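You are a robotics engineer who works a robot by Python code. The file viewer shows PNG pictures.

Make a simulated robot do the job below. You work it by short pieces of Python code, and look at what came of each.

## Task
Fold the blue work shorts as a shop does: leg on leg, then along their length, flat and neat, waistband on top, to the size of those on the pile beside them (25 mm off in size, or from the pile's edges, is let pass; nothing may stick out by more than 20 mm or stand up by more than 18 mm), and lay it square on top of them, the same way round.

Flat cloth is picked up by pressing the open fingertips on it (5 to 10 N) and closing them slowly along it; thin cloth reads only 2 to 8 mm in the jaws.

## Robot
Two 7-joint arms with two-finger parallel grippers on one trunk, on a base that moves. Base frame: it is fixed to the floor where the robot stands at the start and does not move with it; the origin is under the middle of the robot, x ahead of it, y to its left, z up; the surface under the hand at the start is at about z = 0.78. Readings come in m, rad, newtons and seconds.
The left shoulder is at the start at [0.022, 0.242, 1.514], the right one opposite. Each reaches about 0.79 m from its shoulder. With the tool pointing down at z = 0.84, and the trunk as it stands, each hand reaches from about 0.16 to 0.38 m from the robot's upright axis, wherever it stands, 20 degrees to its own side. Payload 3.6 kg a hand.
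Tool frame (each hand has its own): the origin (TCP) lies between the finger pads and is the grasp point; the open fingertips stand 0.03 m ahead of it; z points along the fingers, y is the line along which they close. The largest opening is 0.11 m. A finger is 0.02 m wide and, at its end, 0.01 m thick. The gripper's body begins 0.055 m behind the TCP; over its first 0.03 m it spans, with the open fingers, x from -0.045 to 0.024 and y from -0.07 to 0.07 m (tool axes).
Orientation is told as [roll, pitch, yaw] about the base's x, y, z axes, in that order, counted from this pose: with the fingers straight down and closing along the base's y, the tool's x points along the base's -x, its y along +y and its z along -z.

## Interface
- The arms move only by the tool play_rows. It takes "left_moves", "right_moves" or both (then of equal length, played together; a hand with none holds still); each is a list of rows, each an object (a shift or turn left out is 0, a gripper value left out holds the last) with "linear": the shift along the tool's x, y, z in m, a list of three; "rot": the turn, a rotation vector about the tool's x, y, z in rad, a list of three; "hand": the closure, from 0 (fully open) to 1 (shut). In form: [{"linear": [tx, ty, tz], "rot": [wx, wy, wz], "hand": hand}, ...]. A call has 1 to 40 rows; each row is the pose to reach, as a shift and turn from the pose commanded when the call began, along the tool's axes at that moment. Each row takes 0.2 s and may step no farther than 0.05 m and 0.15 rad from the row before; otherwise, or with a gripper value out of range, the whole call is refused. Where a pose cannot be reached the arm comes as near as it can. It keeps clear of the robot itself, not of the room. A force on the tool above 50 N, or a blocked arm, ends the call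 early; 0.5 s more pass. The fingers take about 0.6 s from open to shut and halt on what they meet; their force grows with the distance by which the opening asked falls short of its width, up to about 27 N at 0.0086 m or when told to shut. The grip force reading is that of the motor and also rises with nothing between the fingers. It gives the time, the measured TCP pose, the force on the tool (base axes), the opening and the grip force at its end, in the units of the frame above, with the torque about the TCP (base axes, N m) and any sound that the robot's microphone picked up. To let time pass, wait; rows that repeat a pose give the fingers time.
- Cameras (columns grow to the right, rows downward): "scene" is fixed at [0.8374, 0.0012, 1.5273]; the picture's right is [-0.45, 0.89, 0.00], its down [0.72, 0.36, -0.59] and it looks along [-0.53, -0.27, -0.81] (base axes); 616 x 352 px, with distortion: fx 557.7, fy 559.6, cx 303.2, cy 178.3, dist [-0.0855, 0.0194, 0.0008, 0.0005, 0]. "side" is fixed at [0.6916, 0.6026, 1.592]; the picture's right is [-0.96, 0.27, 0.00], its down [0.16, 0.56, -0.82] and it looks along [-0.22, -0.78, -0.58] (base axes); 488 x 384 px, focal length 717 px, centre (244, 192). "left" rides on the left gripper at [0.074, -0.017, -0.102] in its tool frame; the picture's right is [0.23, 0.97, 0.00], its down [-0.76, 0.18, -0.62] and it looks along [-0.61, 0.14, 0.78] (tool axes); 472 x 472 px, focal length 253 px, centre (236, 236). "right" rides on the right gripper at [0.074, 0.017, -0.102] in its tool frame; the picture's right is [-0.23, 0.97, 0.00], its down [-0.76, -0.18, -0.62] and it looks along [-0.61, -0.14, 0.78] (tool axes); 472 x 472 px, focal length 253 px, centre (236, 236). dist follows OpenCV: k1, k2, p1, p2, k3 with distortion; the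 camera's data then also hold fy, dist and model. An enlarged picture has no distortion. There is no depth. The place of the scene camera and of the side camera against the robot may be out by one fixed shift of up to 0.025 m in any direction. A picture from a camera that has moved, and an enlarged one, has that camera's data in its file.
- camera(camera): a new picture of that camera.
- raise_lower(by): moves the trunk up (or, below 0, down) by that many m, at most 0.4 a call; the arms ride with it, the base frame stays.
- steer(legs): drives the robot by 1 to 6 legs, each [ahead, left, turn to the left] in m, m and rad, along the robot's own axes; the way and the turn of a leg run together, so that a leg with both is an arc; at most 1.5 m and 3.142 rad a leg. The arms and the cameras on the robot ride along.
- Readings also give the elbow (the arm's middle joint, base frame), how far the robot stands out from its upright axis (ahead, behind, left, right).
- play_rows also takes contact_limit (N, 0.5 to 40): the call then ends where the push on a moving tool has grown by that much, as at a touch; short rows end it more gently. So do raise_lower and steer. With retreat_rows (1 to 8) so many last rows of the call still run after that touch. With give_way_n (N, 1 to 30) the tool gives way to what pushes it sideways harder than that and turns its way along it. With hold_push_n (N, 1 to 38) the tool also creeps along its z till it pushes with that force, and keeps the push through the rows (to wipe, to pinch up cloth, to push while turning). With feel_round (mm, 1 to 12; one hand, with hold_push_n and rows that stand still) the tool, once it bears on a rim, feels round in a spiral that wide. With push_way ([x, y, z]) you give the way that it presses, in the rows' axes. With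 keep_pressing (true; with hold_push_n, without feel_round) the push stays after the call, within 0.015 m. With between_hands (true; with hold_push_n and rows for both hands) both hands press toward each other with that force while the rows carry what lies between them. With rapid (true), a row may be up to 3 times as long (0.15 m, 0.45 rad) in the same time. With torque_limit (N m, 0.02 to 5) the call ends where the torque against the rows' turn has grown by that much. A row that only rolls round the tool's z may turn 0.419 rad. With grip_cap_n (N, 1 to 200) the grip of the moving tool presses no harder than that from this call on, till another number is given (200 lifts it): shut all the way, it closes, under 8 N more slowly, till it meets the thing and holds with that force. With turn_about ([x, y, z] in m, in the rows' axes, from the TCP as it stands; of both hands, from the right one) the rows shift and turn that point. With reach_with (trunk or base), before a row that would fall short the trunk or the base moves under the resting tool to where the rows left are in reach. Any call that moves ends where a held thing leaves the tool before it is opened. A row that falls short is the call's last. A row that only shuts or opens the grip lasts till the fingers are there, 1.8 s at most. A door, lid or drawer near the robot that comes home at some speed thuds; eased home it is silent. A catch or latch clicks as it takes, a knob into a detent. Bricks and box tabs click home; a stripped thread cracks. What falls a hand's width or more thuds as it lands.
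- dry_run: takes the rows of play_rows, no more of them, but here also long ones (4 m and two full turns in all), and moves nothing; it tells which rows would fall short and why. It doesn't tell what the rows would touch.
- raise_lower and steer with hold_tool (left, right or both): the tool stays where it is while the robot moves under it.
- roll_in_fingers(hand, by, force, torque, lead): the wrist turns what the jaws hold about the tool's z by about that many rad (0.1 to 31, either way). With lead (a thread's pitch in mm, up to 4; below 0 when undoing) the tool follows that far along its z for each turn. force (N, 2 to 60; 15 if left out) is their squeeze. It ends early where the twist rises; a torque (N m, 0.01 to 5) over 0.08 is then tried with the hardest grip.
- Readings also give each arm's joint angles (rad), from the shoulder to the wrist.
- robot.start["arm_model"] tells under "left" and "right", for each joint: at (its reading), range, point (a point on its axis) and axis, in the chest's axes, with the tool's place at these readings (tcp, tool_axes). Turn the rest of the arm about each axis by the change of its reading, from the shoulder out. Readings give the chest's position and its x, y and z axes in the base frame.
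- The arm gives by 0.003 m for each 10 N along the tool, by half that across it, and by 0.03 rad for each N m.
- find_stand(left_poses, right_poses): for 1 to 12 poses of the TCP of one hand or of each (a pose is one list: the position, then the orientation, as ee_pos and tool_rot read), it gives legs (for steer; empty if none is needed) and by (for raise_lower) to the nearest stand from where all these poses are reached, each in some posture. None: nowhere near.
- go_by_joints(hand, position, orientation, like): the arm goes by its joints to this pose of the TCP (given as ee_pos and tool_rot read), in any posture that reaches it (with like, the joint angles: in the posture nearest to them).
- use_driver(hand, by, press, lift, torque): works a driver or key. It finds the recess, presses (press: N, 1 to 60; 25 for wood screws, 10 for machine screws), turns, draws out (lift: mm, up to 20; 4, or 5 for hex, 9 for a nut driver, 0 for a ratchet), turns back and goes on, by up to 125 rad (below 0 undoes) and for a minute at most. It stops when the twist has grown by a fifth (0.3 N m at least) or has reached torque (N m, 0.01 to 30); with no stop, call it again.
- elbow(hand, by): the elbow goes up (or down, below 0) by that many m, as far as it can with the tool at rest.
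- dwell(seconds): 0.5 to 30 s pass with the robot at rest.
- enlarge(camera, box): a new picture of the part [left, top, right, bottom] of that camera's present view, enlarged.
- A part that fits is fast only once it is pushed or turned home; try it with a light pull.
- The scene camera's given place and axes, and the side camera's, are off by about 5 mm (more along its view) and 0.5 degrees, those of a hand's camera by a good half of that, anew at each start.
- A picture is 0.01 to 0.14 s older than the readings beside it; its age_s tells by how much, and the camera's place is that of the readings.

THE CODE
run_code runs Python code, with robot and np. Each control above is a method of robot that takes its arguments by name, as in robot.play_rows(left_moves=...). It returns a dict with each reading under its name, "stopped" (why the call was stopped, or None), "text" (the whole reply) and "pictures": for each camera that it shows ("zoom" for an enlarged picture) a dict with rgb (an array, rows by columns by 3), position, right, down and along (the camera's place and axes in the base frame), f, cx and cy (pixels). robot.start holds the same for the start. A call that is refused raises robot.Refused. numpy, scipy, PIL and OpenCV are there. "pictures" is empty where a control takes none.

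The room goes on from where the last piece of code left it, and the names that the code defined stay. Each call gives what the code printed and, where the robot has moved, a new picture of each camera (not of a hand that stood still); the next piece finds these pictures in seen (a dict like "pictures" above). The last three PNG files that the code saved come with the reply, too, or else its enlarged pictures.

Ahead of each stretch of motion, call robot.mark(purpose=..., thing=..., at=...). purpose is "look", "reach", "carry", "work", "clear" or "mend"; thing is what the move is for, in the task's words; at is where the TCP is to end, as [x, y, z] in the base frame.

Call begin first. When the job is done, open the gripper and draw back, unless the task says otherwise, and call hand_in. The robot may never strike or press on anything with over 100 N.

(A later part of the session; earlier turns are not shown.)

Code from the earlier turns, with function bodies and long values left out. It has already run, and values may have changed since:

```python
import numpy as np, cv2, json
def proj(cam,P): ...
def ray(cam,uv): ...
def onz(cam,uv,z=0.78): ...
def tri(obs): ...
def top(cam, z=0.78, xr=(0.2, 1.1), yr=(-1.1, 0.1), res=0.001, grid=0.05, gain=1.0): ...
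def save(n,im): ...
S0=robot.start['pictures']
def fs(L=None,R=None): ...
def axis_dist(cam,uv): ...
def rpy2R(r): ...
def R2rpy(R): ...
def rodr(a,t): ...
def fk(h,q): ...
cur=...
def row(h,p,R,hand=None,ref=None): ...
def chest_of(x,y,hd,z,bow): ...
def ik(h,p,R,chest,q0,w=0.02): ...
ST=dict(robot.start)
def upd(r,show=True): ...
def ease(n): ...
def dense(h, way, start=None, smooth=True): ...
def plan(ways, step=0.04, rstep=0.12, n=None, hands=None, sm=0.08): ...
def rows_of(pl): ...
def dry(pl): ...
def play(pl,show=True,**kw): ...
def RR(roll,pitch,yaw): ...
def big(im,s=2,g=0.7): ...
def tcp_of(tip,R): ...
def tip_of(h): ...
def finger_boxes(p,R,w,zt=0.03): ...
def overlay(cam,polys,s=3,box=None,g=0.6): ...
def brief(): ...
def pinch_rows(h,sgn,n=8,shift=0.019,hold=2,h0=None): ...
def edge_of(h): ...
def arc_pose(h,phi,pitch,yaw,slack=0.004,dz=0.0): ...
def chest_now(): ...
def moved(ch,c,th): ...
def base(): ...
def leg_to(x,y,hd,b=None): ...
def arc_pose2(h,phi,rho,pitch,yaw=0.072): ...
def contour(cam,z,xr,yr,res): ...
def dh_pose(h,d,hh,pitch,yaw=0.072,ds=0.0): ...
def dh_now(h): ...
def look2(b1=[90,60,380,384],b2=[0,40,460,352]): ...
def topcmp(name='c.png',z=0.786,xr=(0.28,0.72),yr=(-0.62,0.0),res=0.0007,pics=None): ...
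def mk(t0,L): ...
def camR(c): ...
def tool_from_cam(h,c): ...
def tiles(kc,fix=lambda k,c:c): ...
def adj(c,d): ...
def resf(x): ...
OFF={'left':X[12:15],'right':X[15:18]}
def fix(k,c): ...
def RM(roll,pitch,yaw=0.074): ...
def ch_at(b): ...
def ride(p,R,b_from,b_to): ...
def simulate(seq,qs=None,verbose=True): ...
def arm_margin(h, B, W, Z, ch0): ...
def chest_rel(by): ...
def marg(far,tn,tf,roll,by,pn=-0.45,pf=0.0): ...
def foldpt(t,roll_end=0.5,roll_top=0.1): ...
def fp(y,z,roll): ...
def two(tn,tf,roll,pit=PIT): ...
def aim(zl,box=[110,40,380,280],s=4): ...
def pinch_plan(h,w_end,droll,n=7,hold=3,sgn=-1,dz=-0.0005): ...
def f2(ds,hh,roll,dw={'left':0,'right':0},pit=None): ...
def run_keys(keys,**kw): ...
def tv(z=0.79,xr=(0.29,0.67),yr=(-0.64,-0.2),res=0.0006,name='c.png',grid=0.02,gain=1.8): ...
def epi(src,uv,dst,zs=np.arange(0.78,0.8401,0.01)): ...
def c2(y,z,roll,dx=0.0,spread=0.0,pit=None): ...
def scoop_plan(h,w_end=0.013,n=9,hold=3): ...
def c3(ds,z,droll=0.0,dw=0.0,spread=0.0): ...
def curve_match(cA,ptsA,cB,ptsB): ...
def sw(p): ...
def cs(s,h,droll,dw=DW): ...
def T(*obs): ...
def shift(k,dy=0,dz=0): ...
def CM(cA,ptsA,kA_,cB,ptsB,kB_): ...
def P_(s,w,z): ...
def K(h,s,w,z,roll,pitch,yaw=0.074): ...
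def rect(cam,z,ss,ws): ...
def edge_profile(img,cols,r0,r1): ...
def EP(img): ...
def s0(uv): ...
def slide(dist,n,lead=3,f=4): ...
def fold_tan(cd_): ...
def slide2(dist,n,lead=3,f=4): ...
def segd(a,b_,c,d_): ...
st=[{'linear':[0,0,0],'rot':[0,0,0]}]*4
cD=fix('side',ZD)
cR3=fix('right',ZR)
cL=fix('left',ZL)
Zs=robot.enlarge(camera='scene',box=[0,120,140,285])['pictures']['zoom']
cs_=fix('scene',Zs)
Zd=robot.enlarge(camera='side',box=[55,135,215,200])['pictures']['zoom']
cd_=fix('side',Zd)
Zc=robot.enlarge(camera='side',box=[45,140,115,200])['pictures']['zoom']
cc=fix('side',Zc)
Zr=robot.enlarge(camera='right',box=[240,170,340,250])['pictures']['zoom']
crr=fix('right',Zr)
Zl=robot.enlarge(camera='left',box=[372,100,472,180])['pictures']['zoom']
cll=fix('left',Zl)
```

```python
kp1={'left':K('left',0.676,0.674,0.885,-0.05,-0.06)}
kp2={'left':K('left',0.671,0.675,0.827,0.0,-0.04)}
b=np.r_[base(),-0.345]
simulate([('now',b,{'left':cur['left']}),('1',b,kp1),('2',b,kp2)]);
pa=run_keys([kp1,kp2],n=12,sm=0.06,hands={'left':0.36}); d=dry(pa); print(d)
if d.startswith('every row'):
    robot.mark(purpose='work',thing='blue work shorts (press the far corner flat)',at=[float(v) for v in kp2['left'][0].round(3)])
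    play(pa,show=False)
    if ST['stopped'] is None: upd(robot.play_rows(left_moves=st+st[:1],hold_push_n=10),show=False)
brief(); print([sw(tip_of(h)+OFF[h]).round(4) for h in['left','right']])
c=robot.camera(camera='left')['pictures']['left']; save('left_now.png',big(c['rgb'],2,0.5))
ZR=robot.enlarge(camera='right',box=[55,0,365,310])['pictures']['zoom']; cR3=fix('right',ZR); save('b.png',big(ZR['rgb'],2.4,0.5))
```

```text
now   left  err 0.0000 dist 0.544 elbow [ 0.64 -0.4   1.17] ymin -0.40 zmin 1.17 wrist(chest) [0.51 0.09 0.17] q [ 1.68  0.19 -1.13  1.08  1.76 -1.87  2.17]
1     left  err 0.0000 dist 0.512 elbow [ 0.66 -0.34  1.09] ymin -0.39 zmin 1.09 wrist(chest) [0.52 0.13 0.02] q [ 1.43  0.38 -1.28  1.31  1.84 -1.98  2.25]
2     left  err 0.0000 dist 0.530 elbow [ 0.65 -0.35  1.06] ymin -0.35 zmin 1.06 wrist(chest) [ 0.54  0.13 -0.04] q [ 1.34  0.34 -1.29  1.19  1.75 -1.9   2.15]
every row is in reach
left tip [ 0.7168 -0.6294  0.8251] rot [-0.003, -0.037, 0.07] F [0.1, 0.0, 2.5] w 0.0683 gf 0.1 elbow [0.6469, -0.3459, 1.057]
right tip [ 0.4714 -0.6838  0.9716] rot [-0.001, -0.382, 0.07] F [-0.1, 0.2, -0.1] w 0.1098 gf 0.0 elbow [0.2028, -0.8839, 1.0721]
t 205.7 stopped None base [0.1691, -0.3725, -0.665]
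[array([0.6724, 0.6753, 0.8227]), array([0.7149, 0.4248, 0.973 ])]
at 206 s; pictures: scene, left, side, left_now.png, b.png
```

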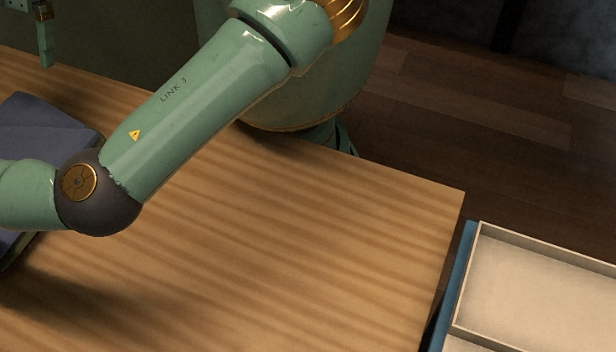

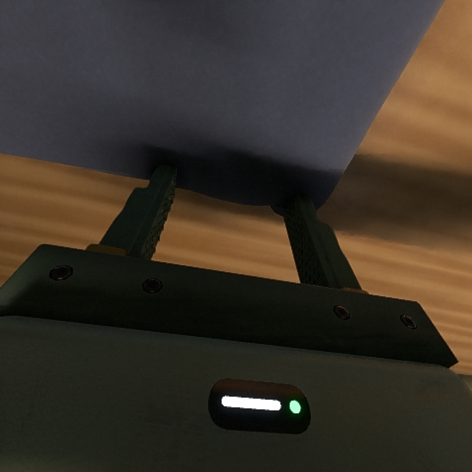

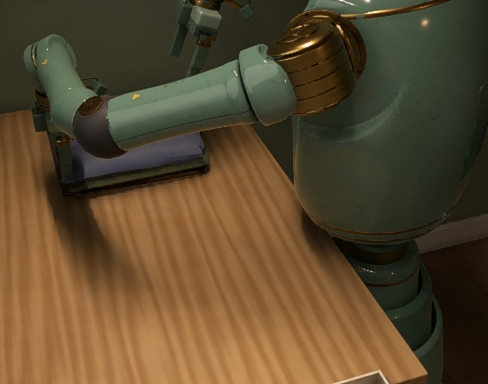

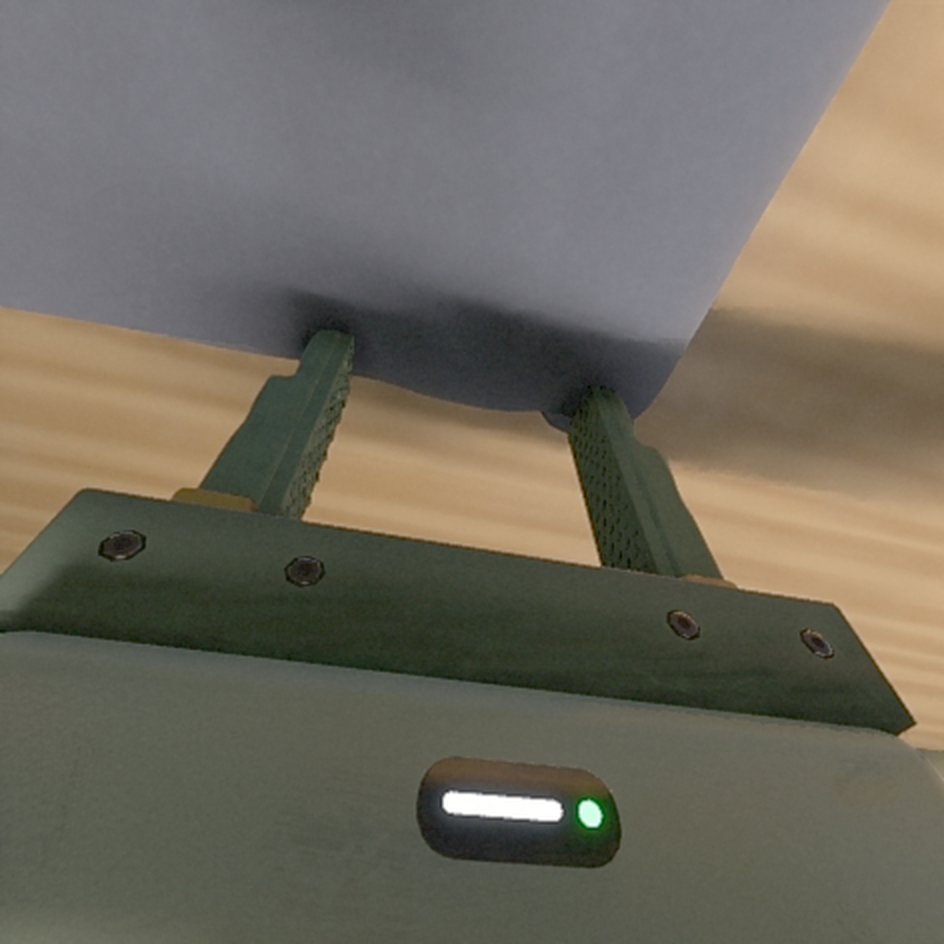

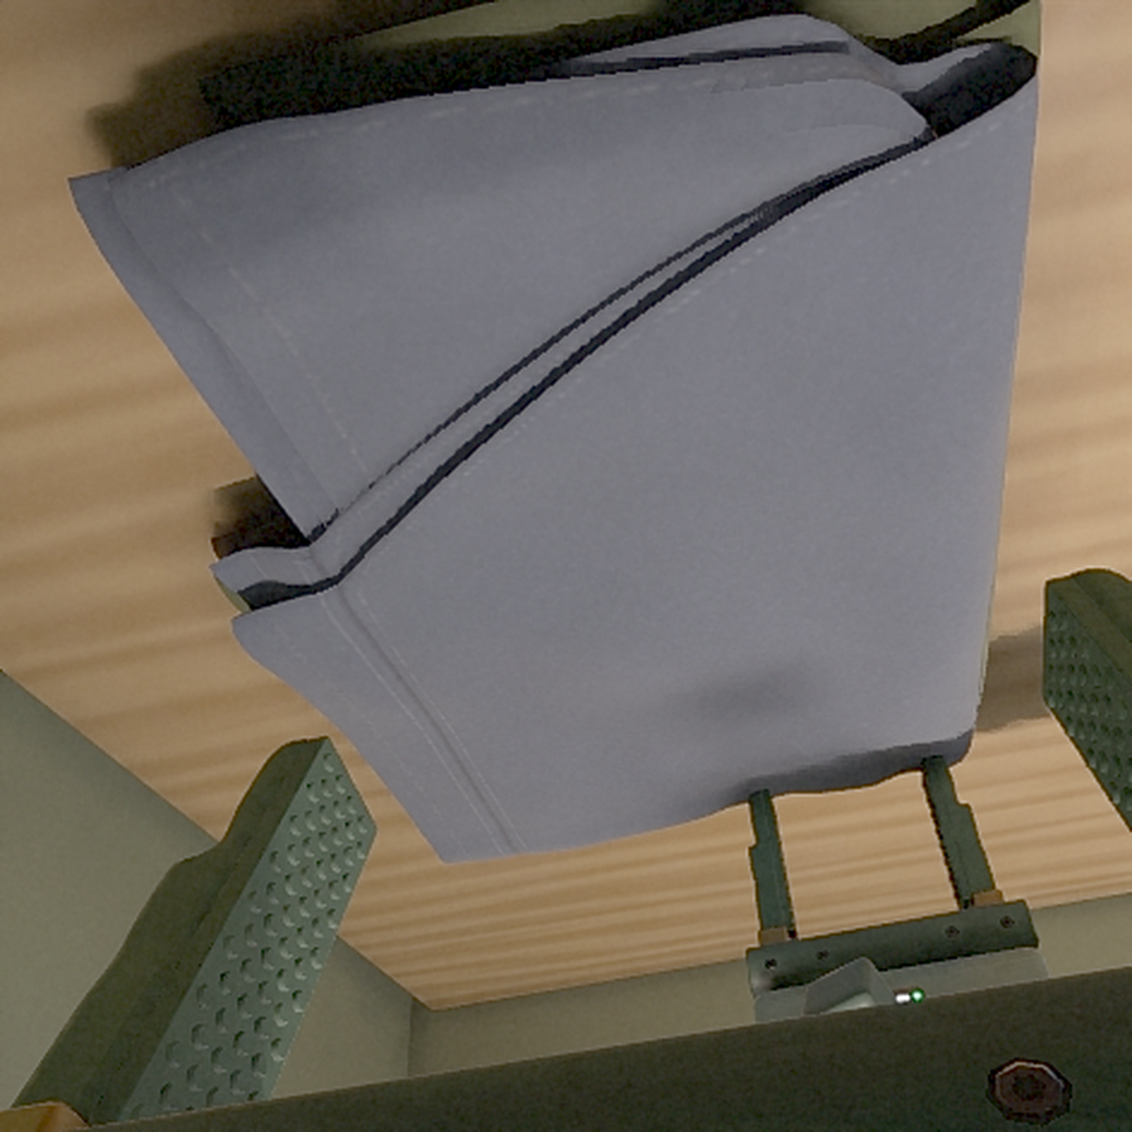

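```python
kq1={'left':K('left',0.674,0.675,0.88,-0.02,-0.05)}
kq2={'left':K('left',0.77,0.68,1.07,-0.33,-0.12)}
pa=run_keys([kq1,kq2],n=11,sm=0.06)
for i,(p,R,_) in enumerate(pa['left']): pa['left'][i]=(p,R,float(np.interp(i,[3,8],[0.36,0.0])))
d=dry(pa); print(d)
if d.startswith('every row'):
    robot.mark(purpose='clear',thing='blue work shorts',at=[float(v) for v in kq2['left'][0].round(3)])
    play(pa,show=False); brief()
ZD=robot.enlarge(camera='side',box=[30,80,230,210])['pictures']['zoom']; cD=fix('side',ZD); save('a.png',big(ZD['rgb'],2.4,0.5))
ZR=robot.enlarge(camera='right',box=[55,0,365,310])['pictures']['zoom']; cR3=fix('right',ZR); save('b.png',big(ZR['rgb'],2.4,0.5))
Zc=robot.enlarge(camera='side',box=[45,140,115,200])['pictures']['zoom']; cc=fix('side',Zc); save('c.png',big(Zc['rgb'],2.4,0.4))
# far silhouette from the right camera
f=ZR['rgb'].astype(float); m=cv2.GaussianBlur((f[...,2]-f[...,0])/(f.sum(2)+1),(0,0),1.0)
for c in range(195,398,14):
    g=np.gradient(m[300:375,c]); i=int(np.argmin(g))+300
    o,dv=ray(cR3,np.array([c,i],float)); o=sw(o); dv=sw(dv); t=(0.677-o[1])/dv[1]; print((o+t*dv).round(3),end=' ')
```

```text
every row is in reach
left tip [ 0.7273 -0.726   1.0719] rot [-0.335, -0.112, 0.112] F [0.6, -0.5, -0.7] w 0.11 gf 0.1 elbow [0.6481, -0.389, 1.177]
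right tip [ 0.4715 -0.6841  0.9715] rot [-0.001, -0.382, 0.07] F [0.0, 0.0, 0.1] w 0.1098 gf 0.2 elbow [0.2028, -0.8839, 1.0721]
t 208.5 stopped None base [0.1691, -0.3725, -0.665]
[0.855 0.677 0.83 ] [0.837 0.677 0.833] [0.82  0.677 0.833] [0.803 0.677 0.836] [0.787 0.677 0.835] [0.77  0.677 0.836] [0.753 0.677 0.835] [0.737 0.677 0.834] [0.721 0.677 0.834] [0.705 0.677 0.835] [0.689 0.677 0.835] [0.674 0.677 0.836] [0.658 0.677 0.835] [0.643 0.677 0.834] [0.628 0.677 0.834]
at 209 s; pictures: scene, left, side, a.png, b.png, c.png
```

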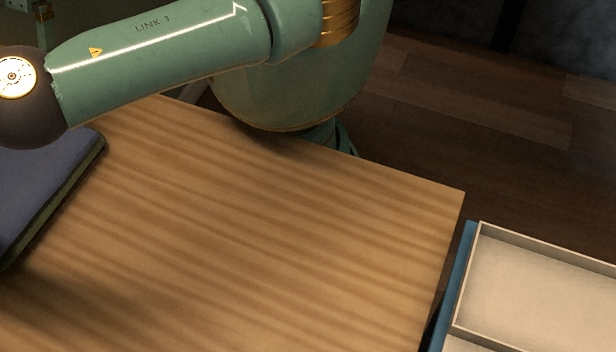

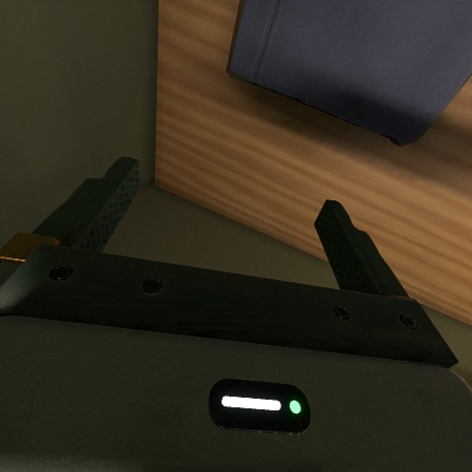

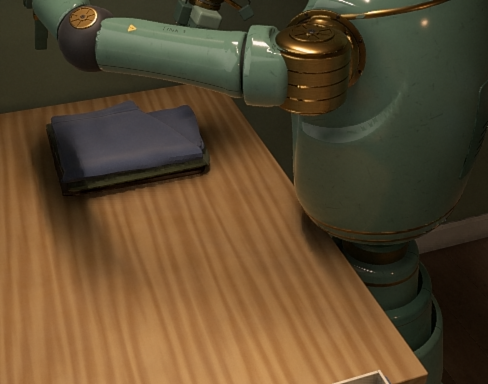

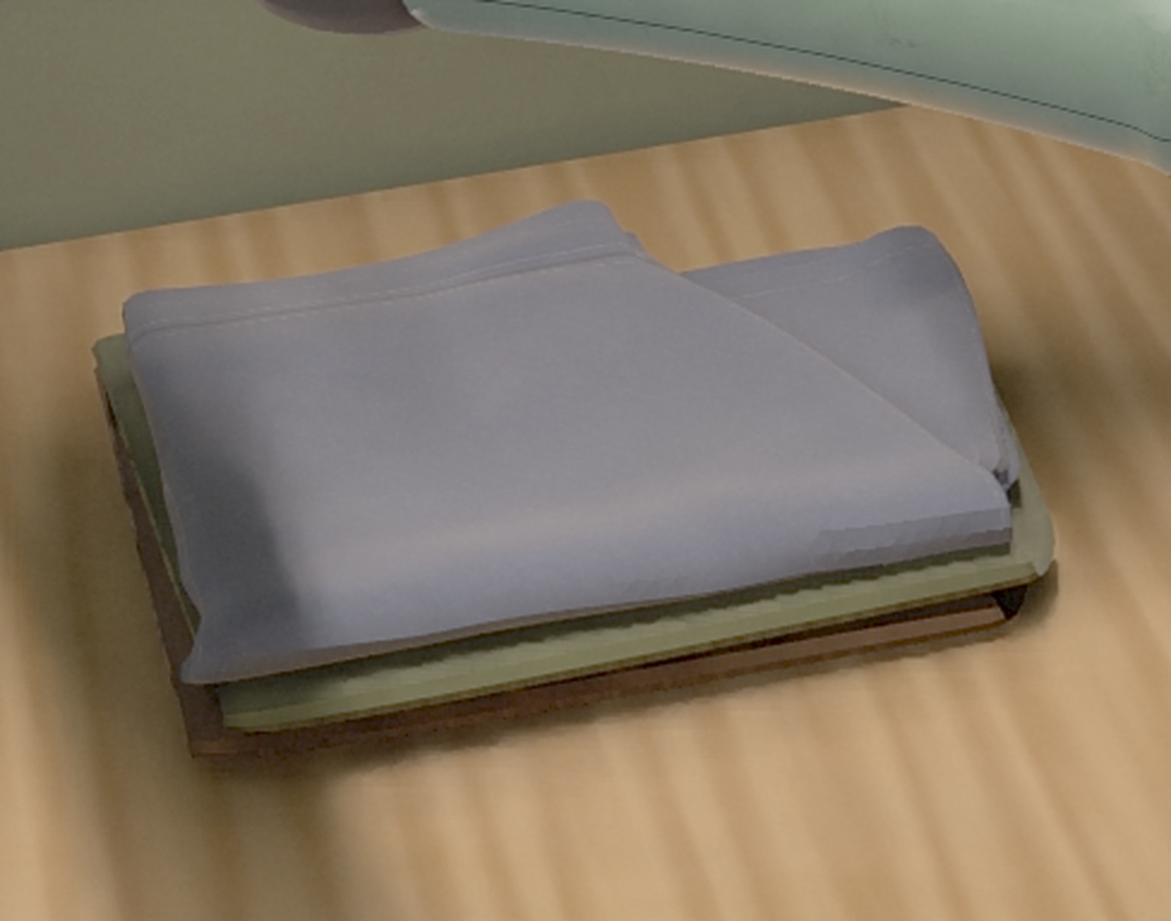

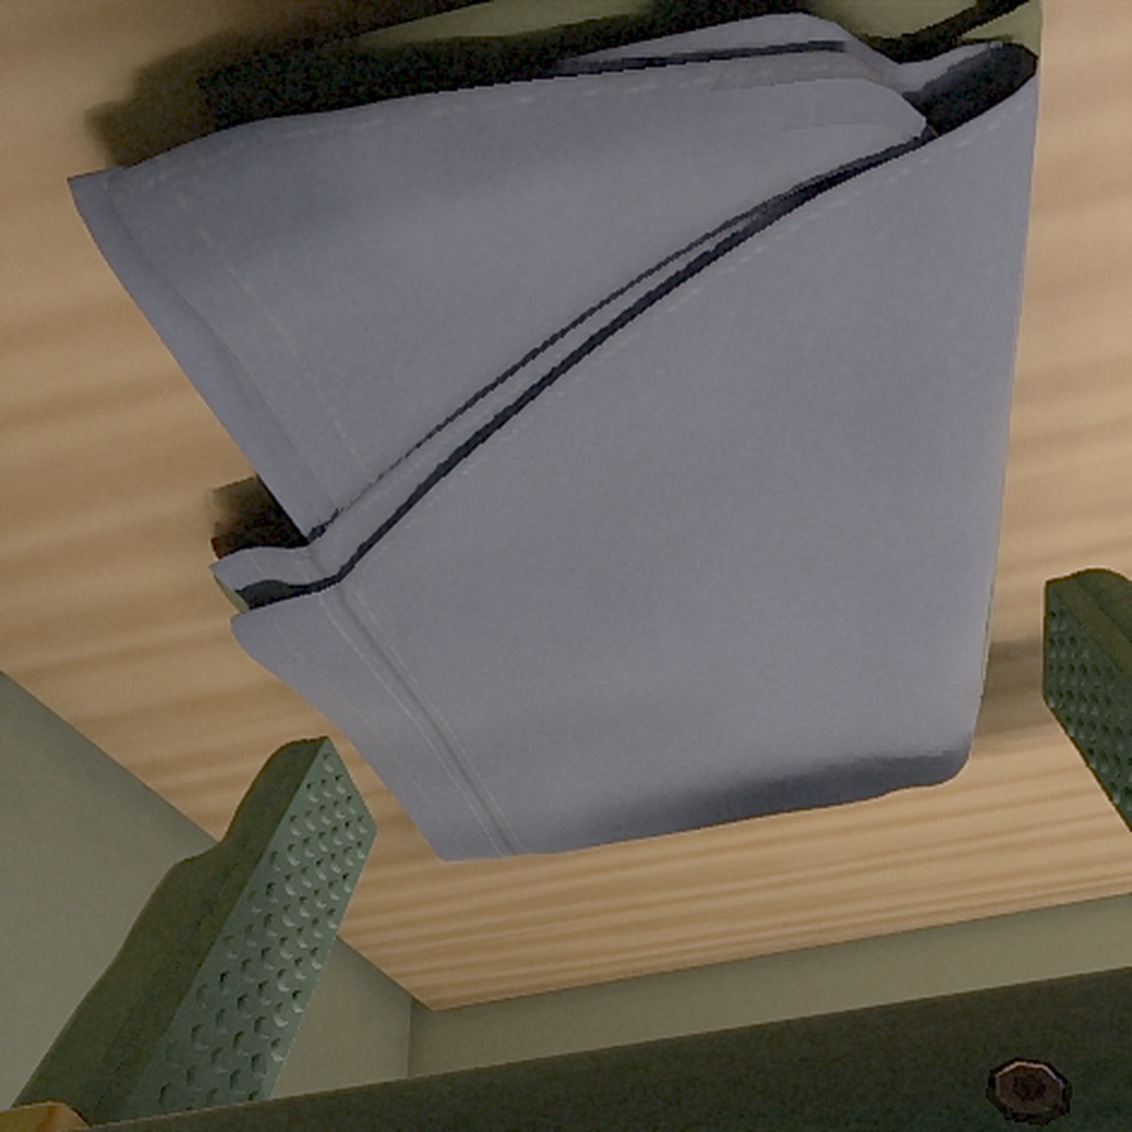

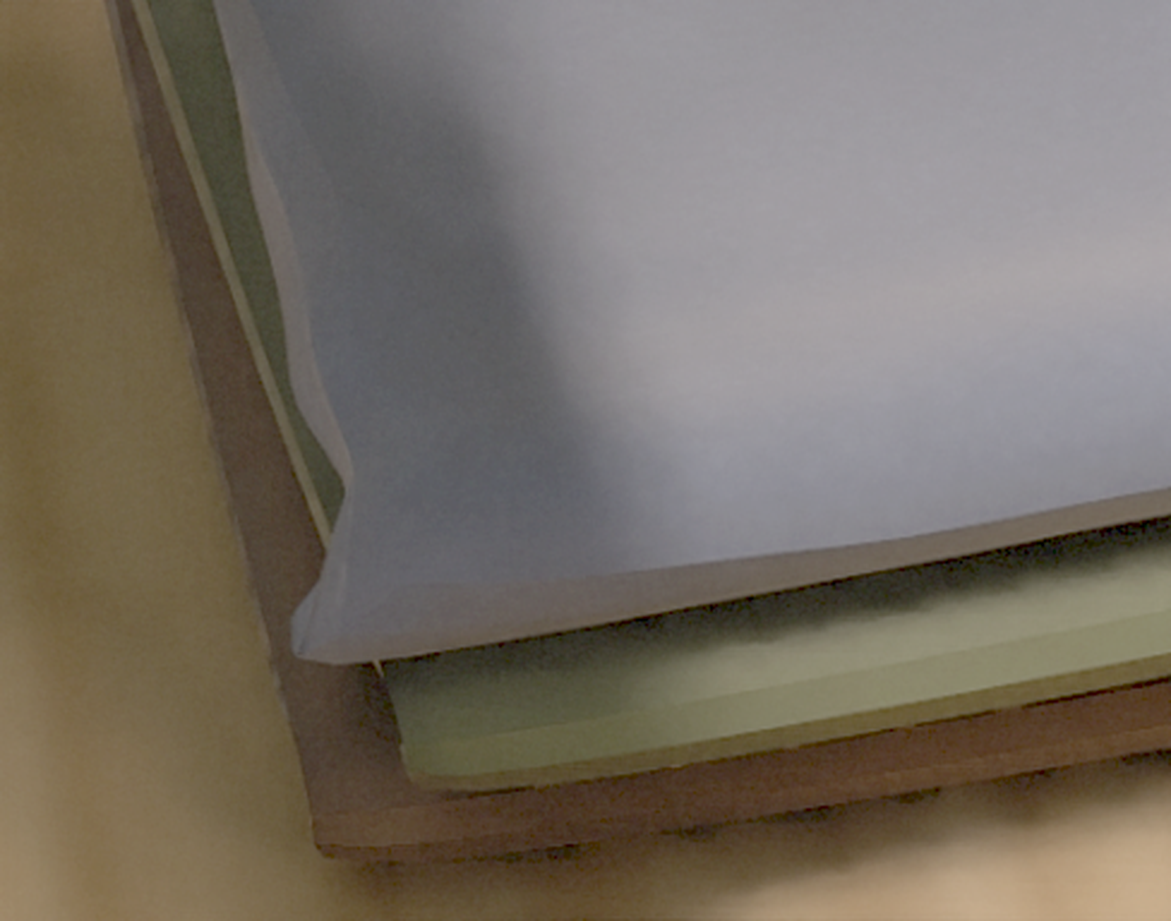

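Request:
hand_in()

```text
Handed in.
```

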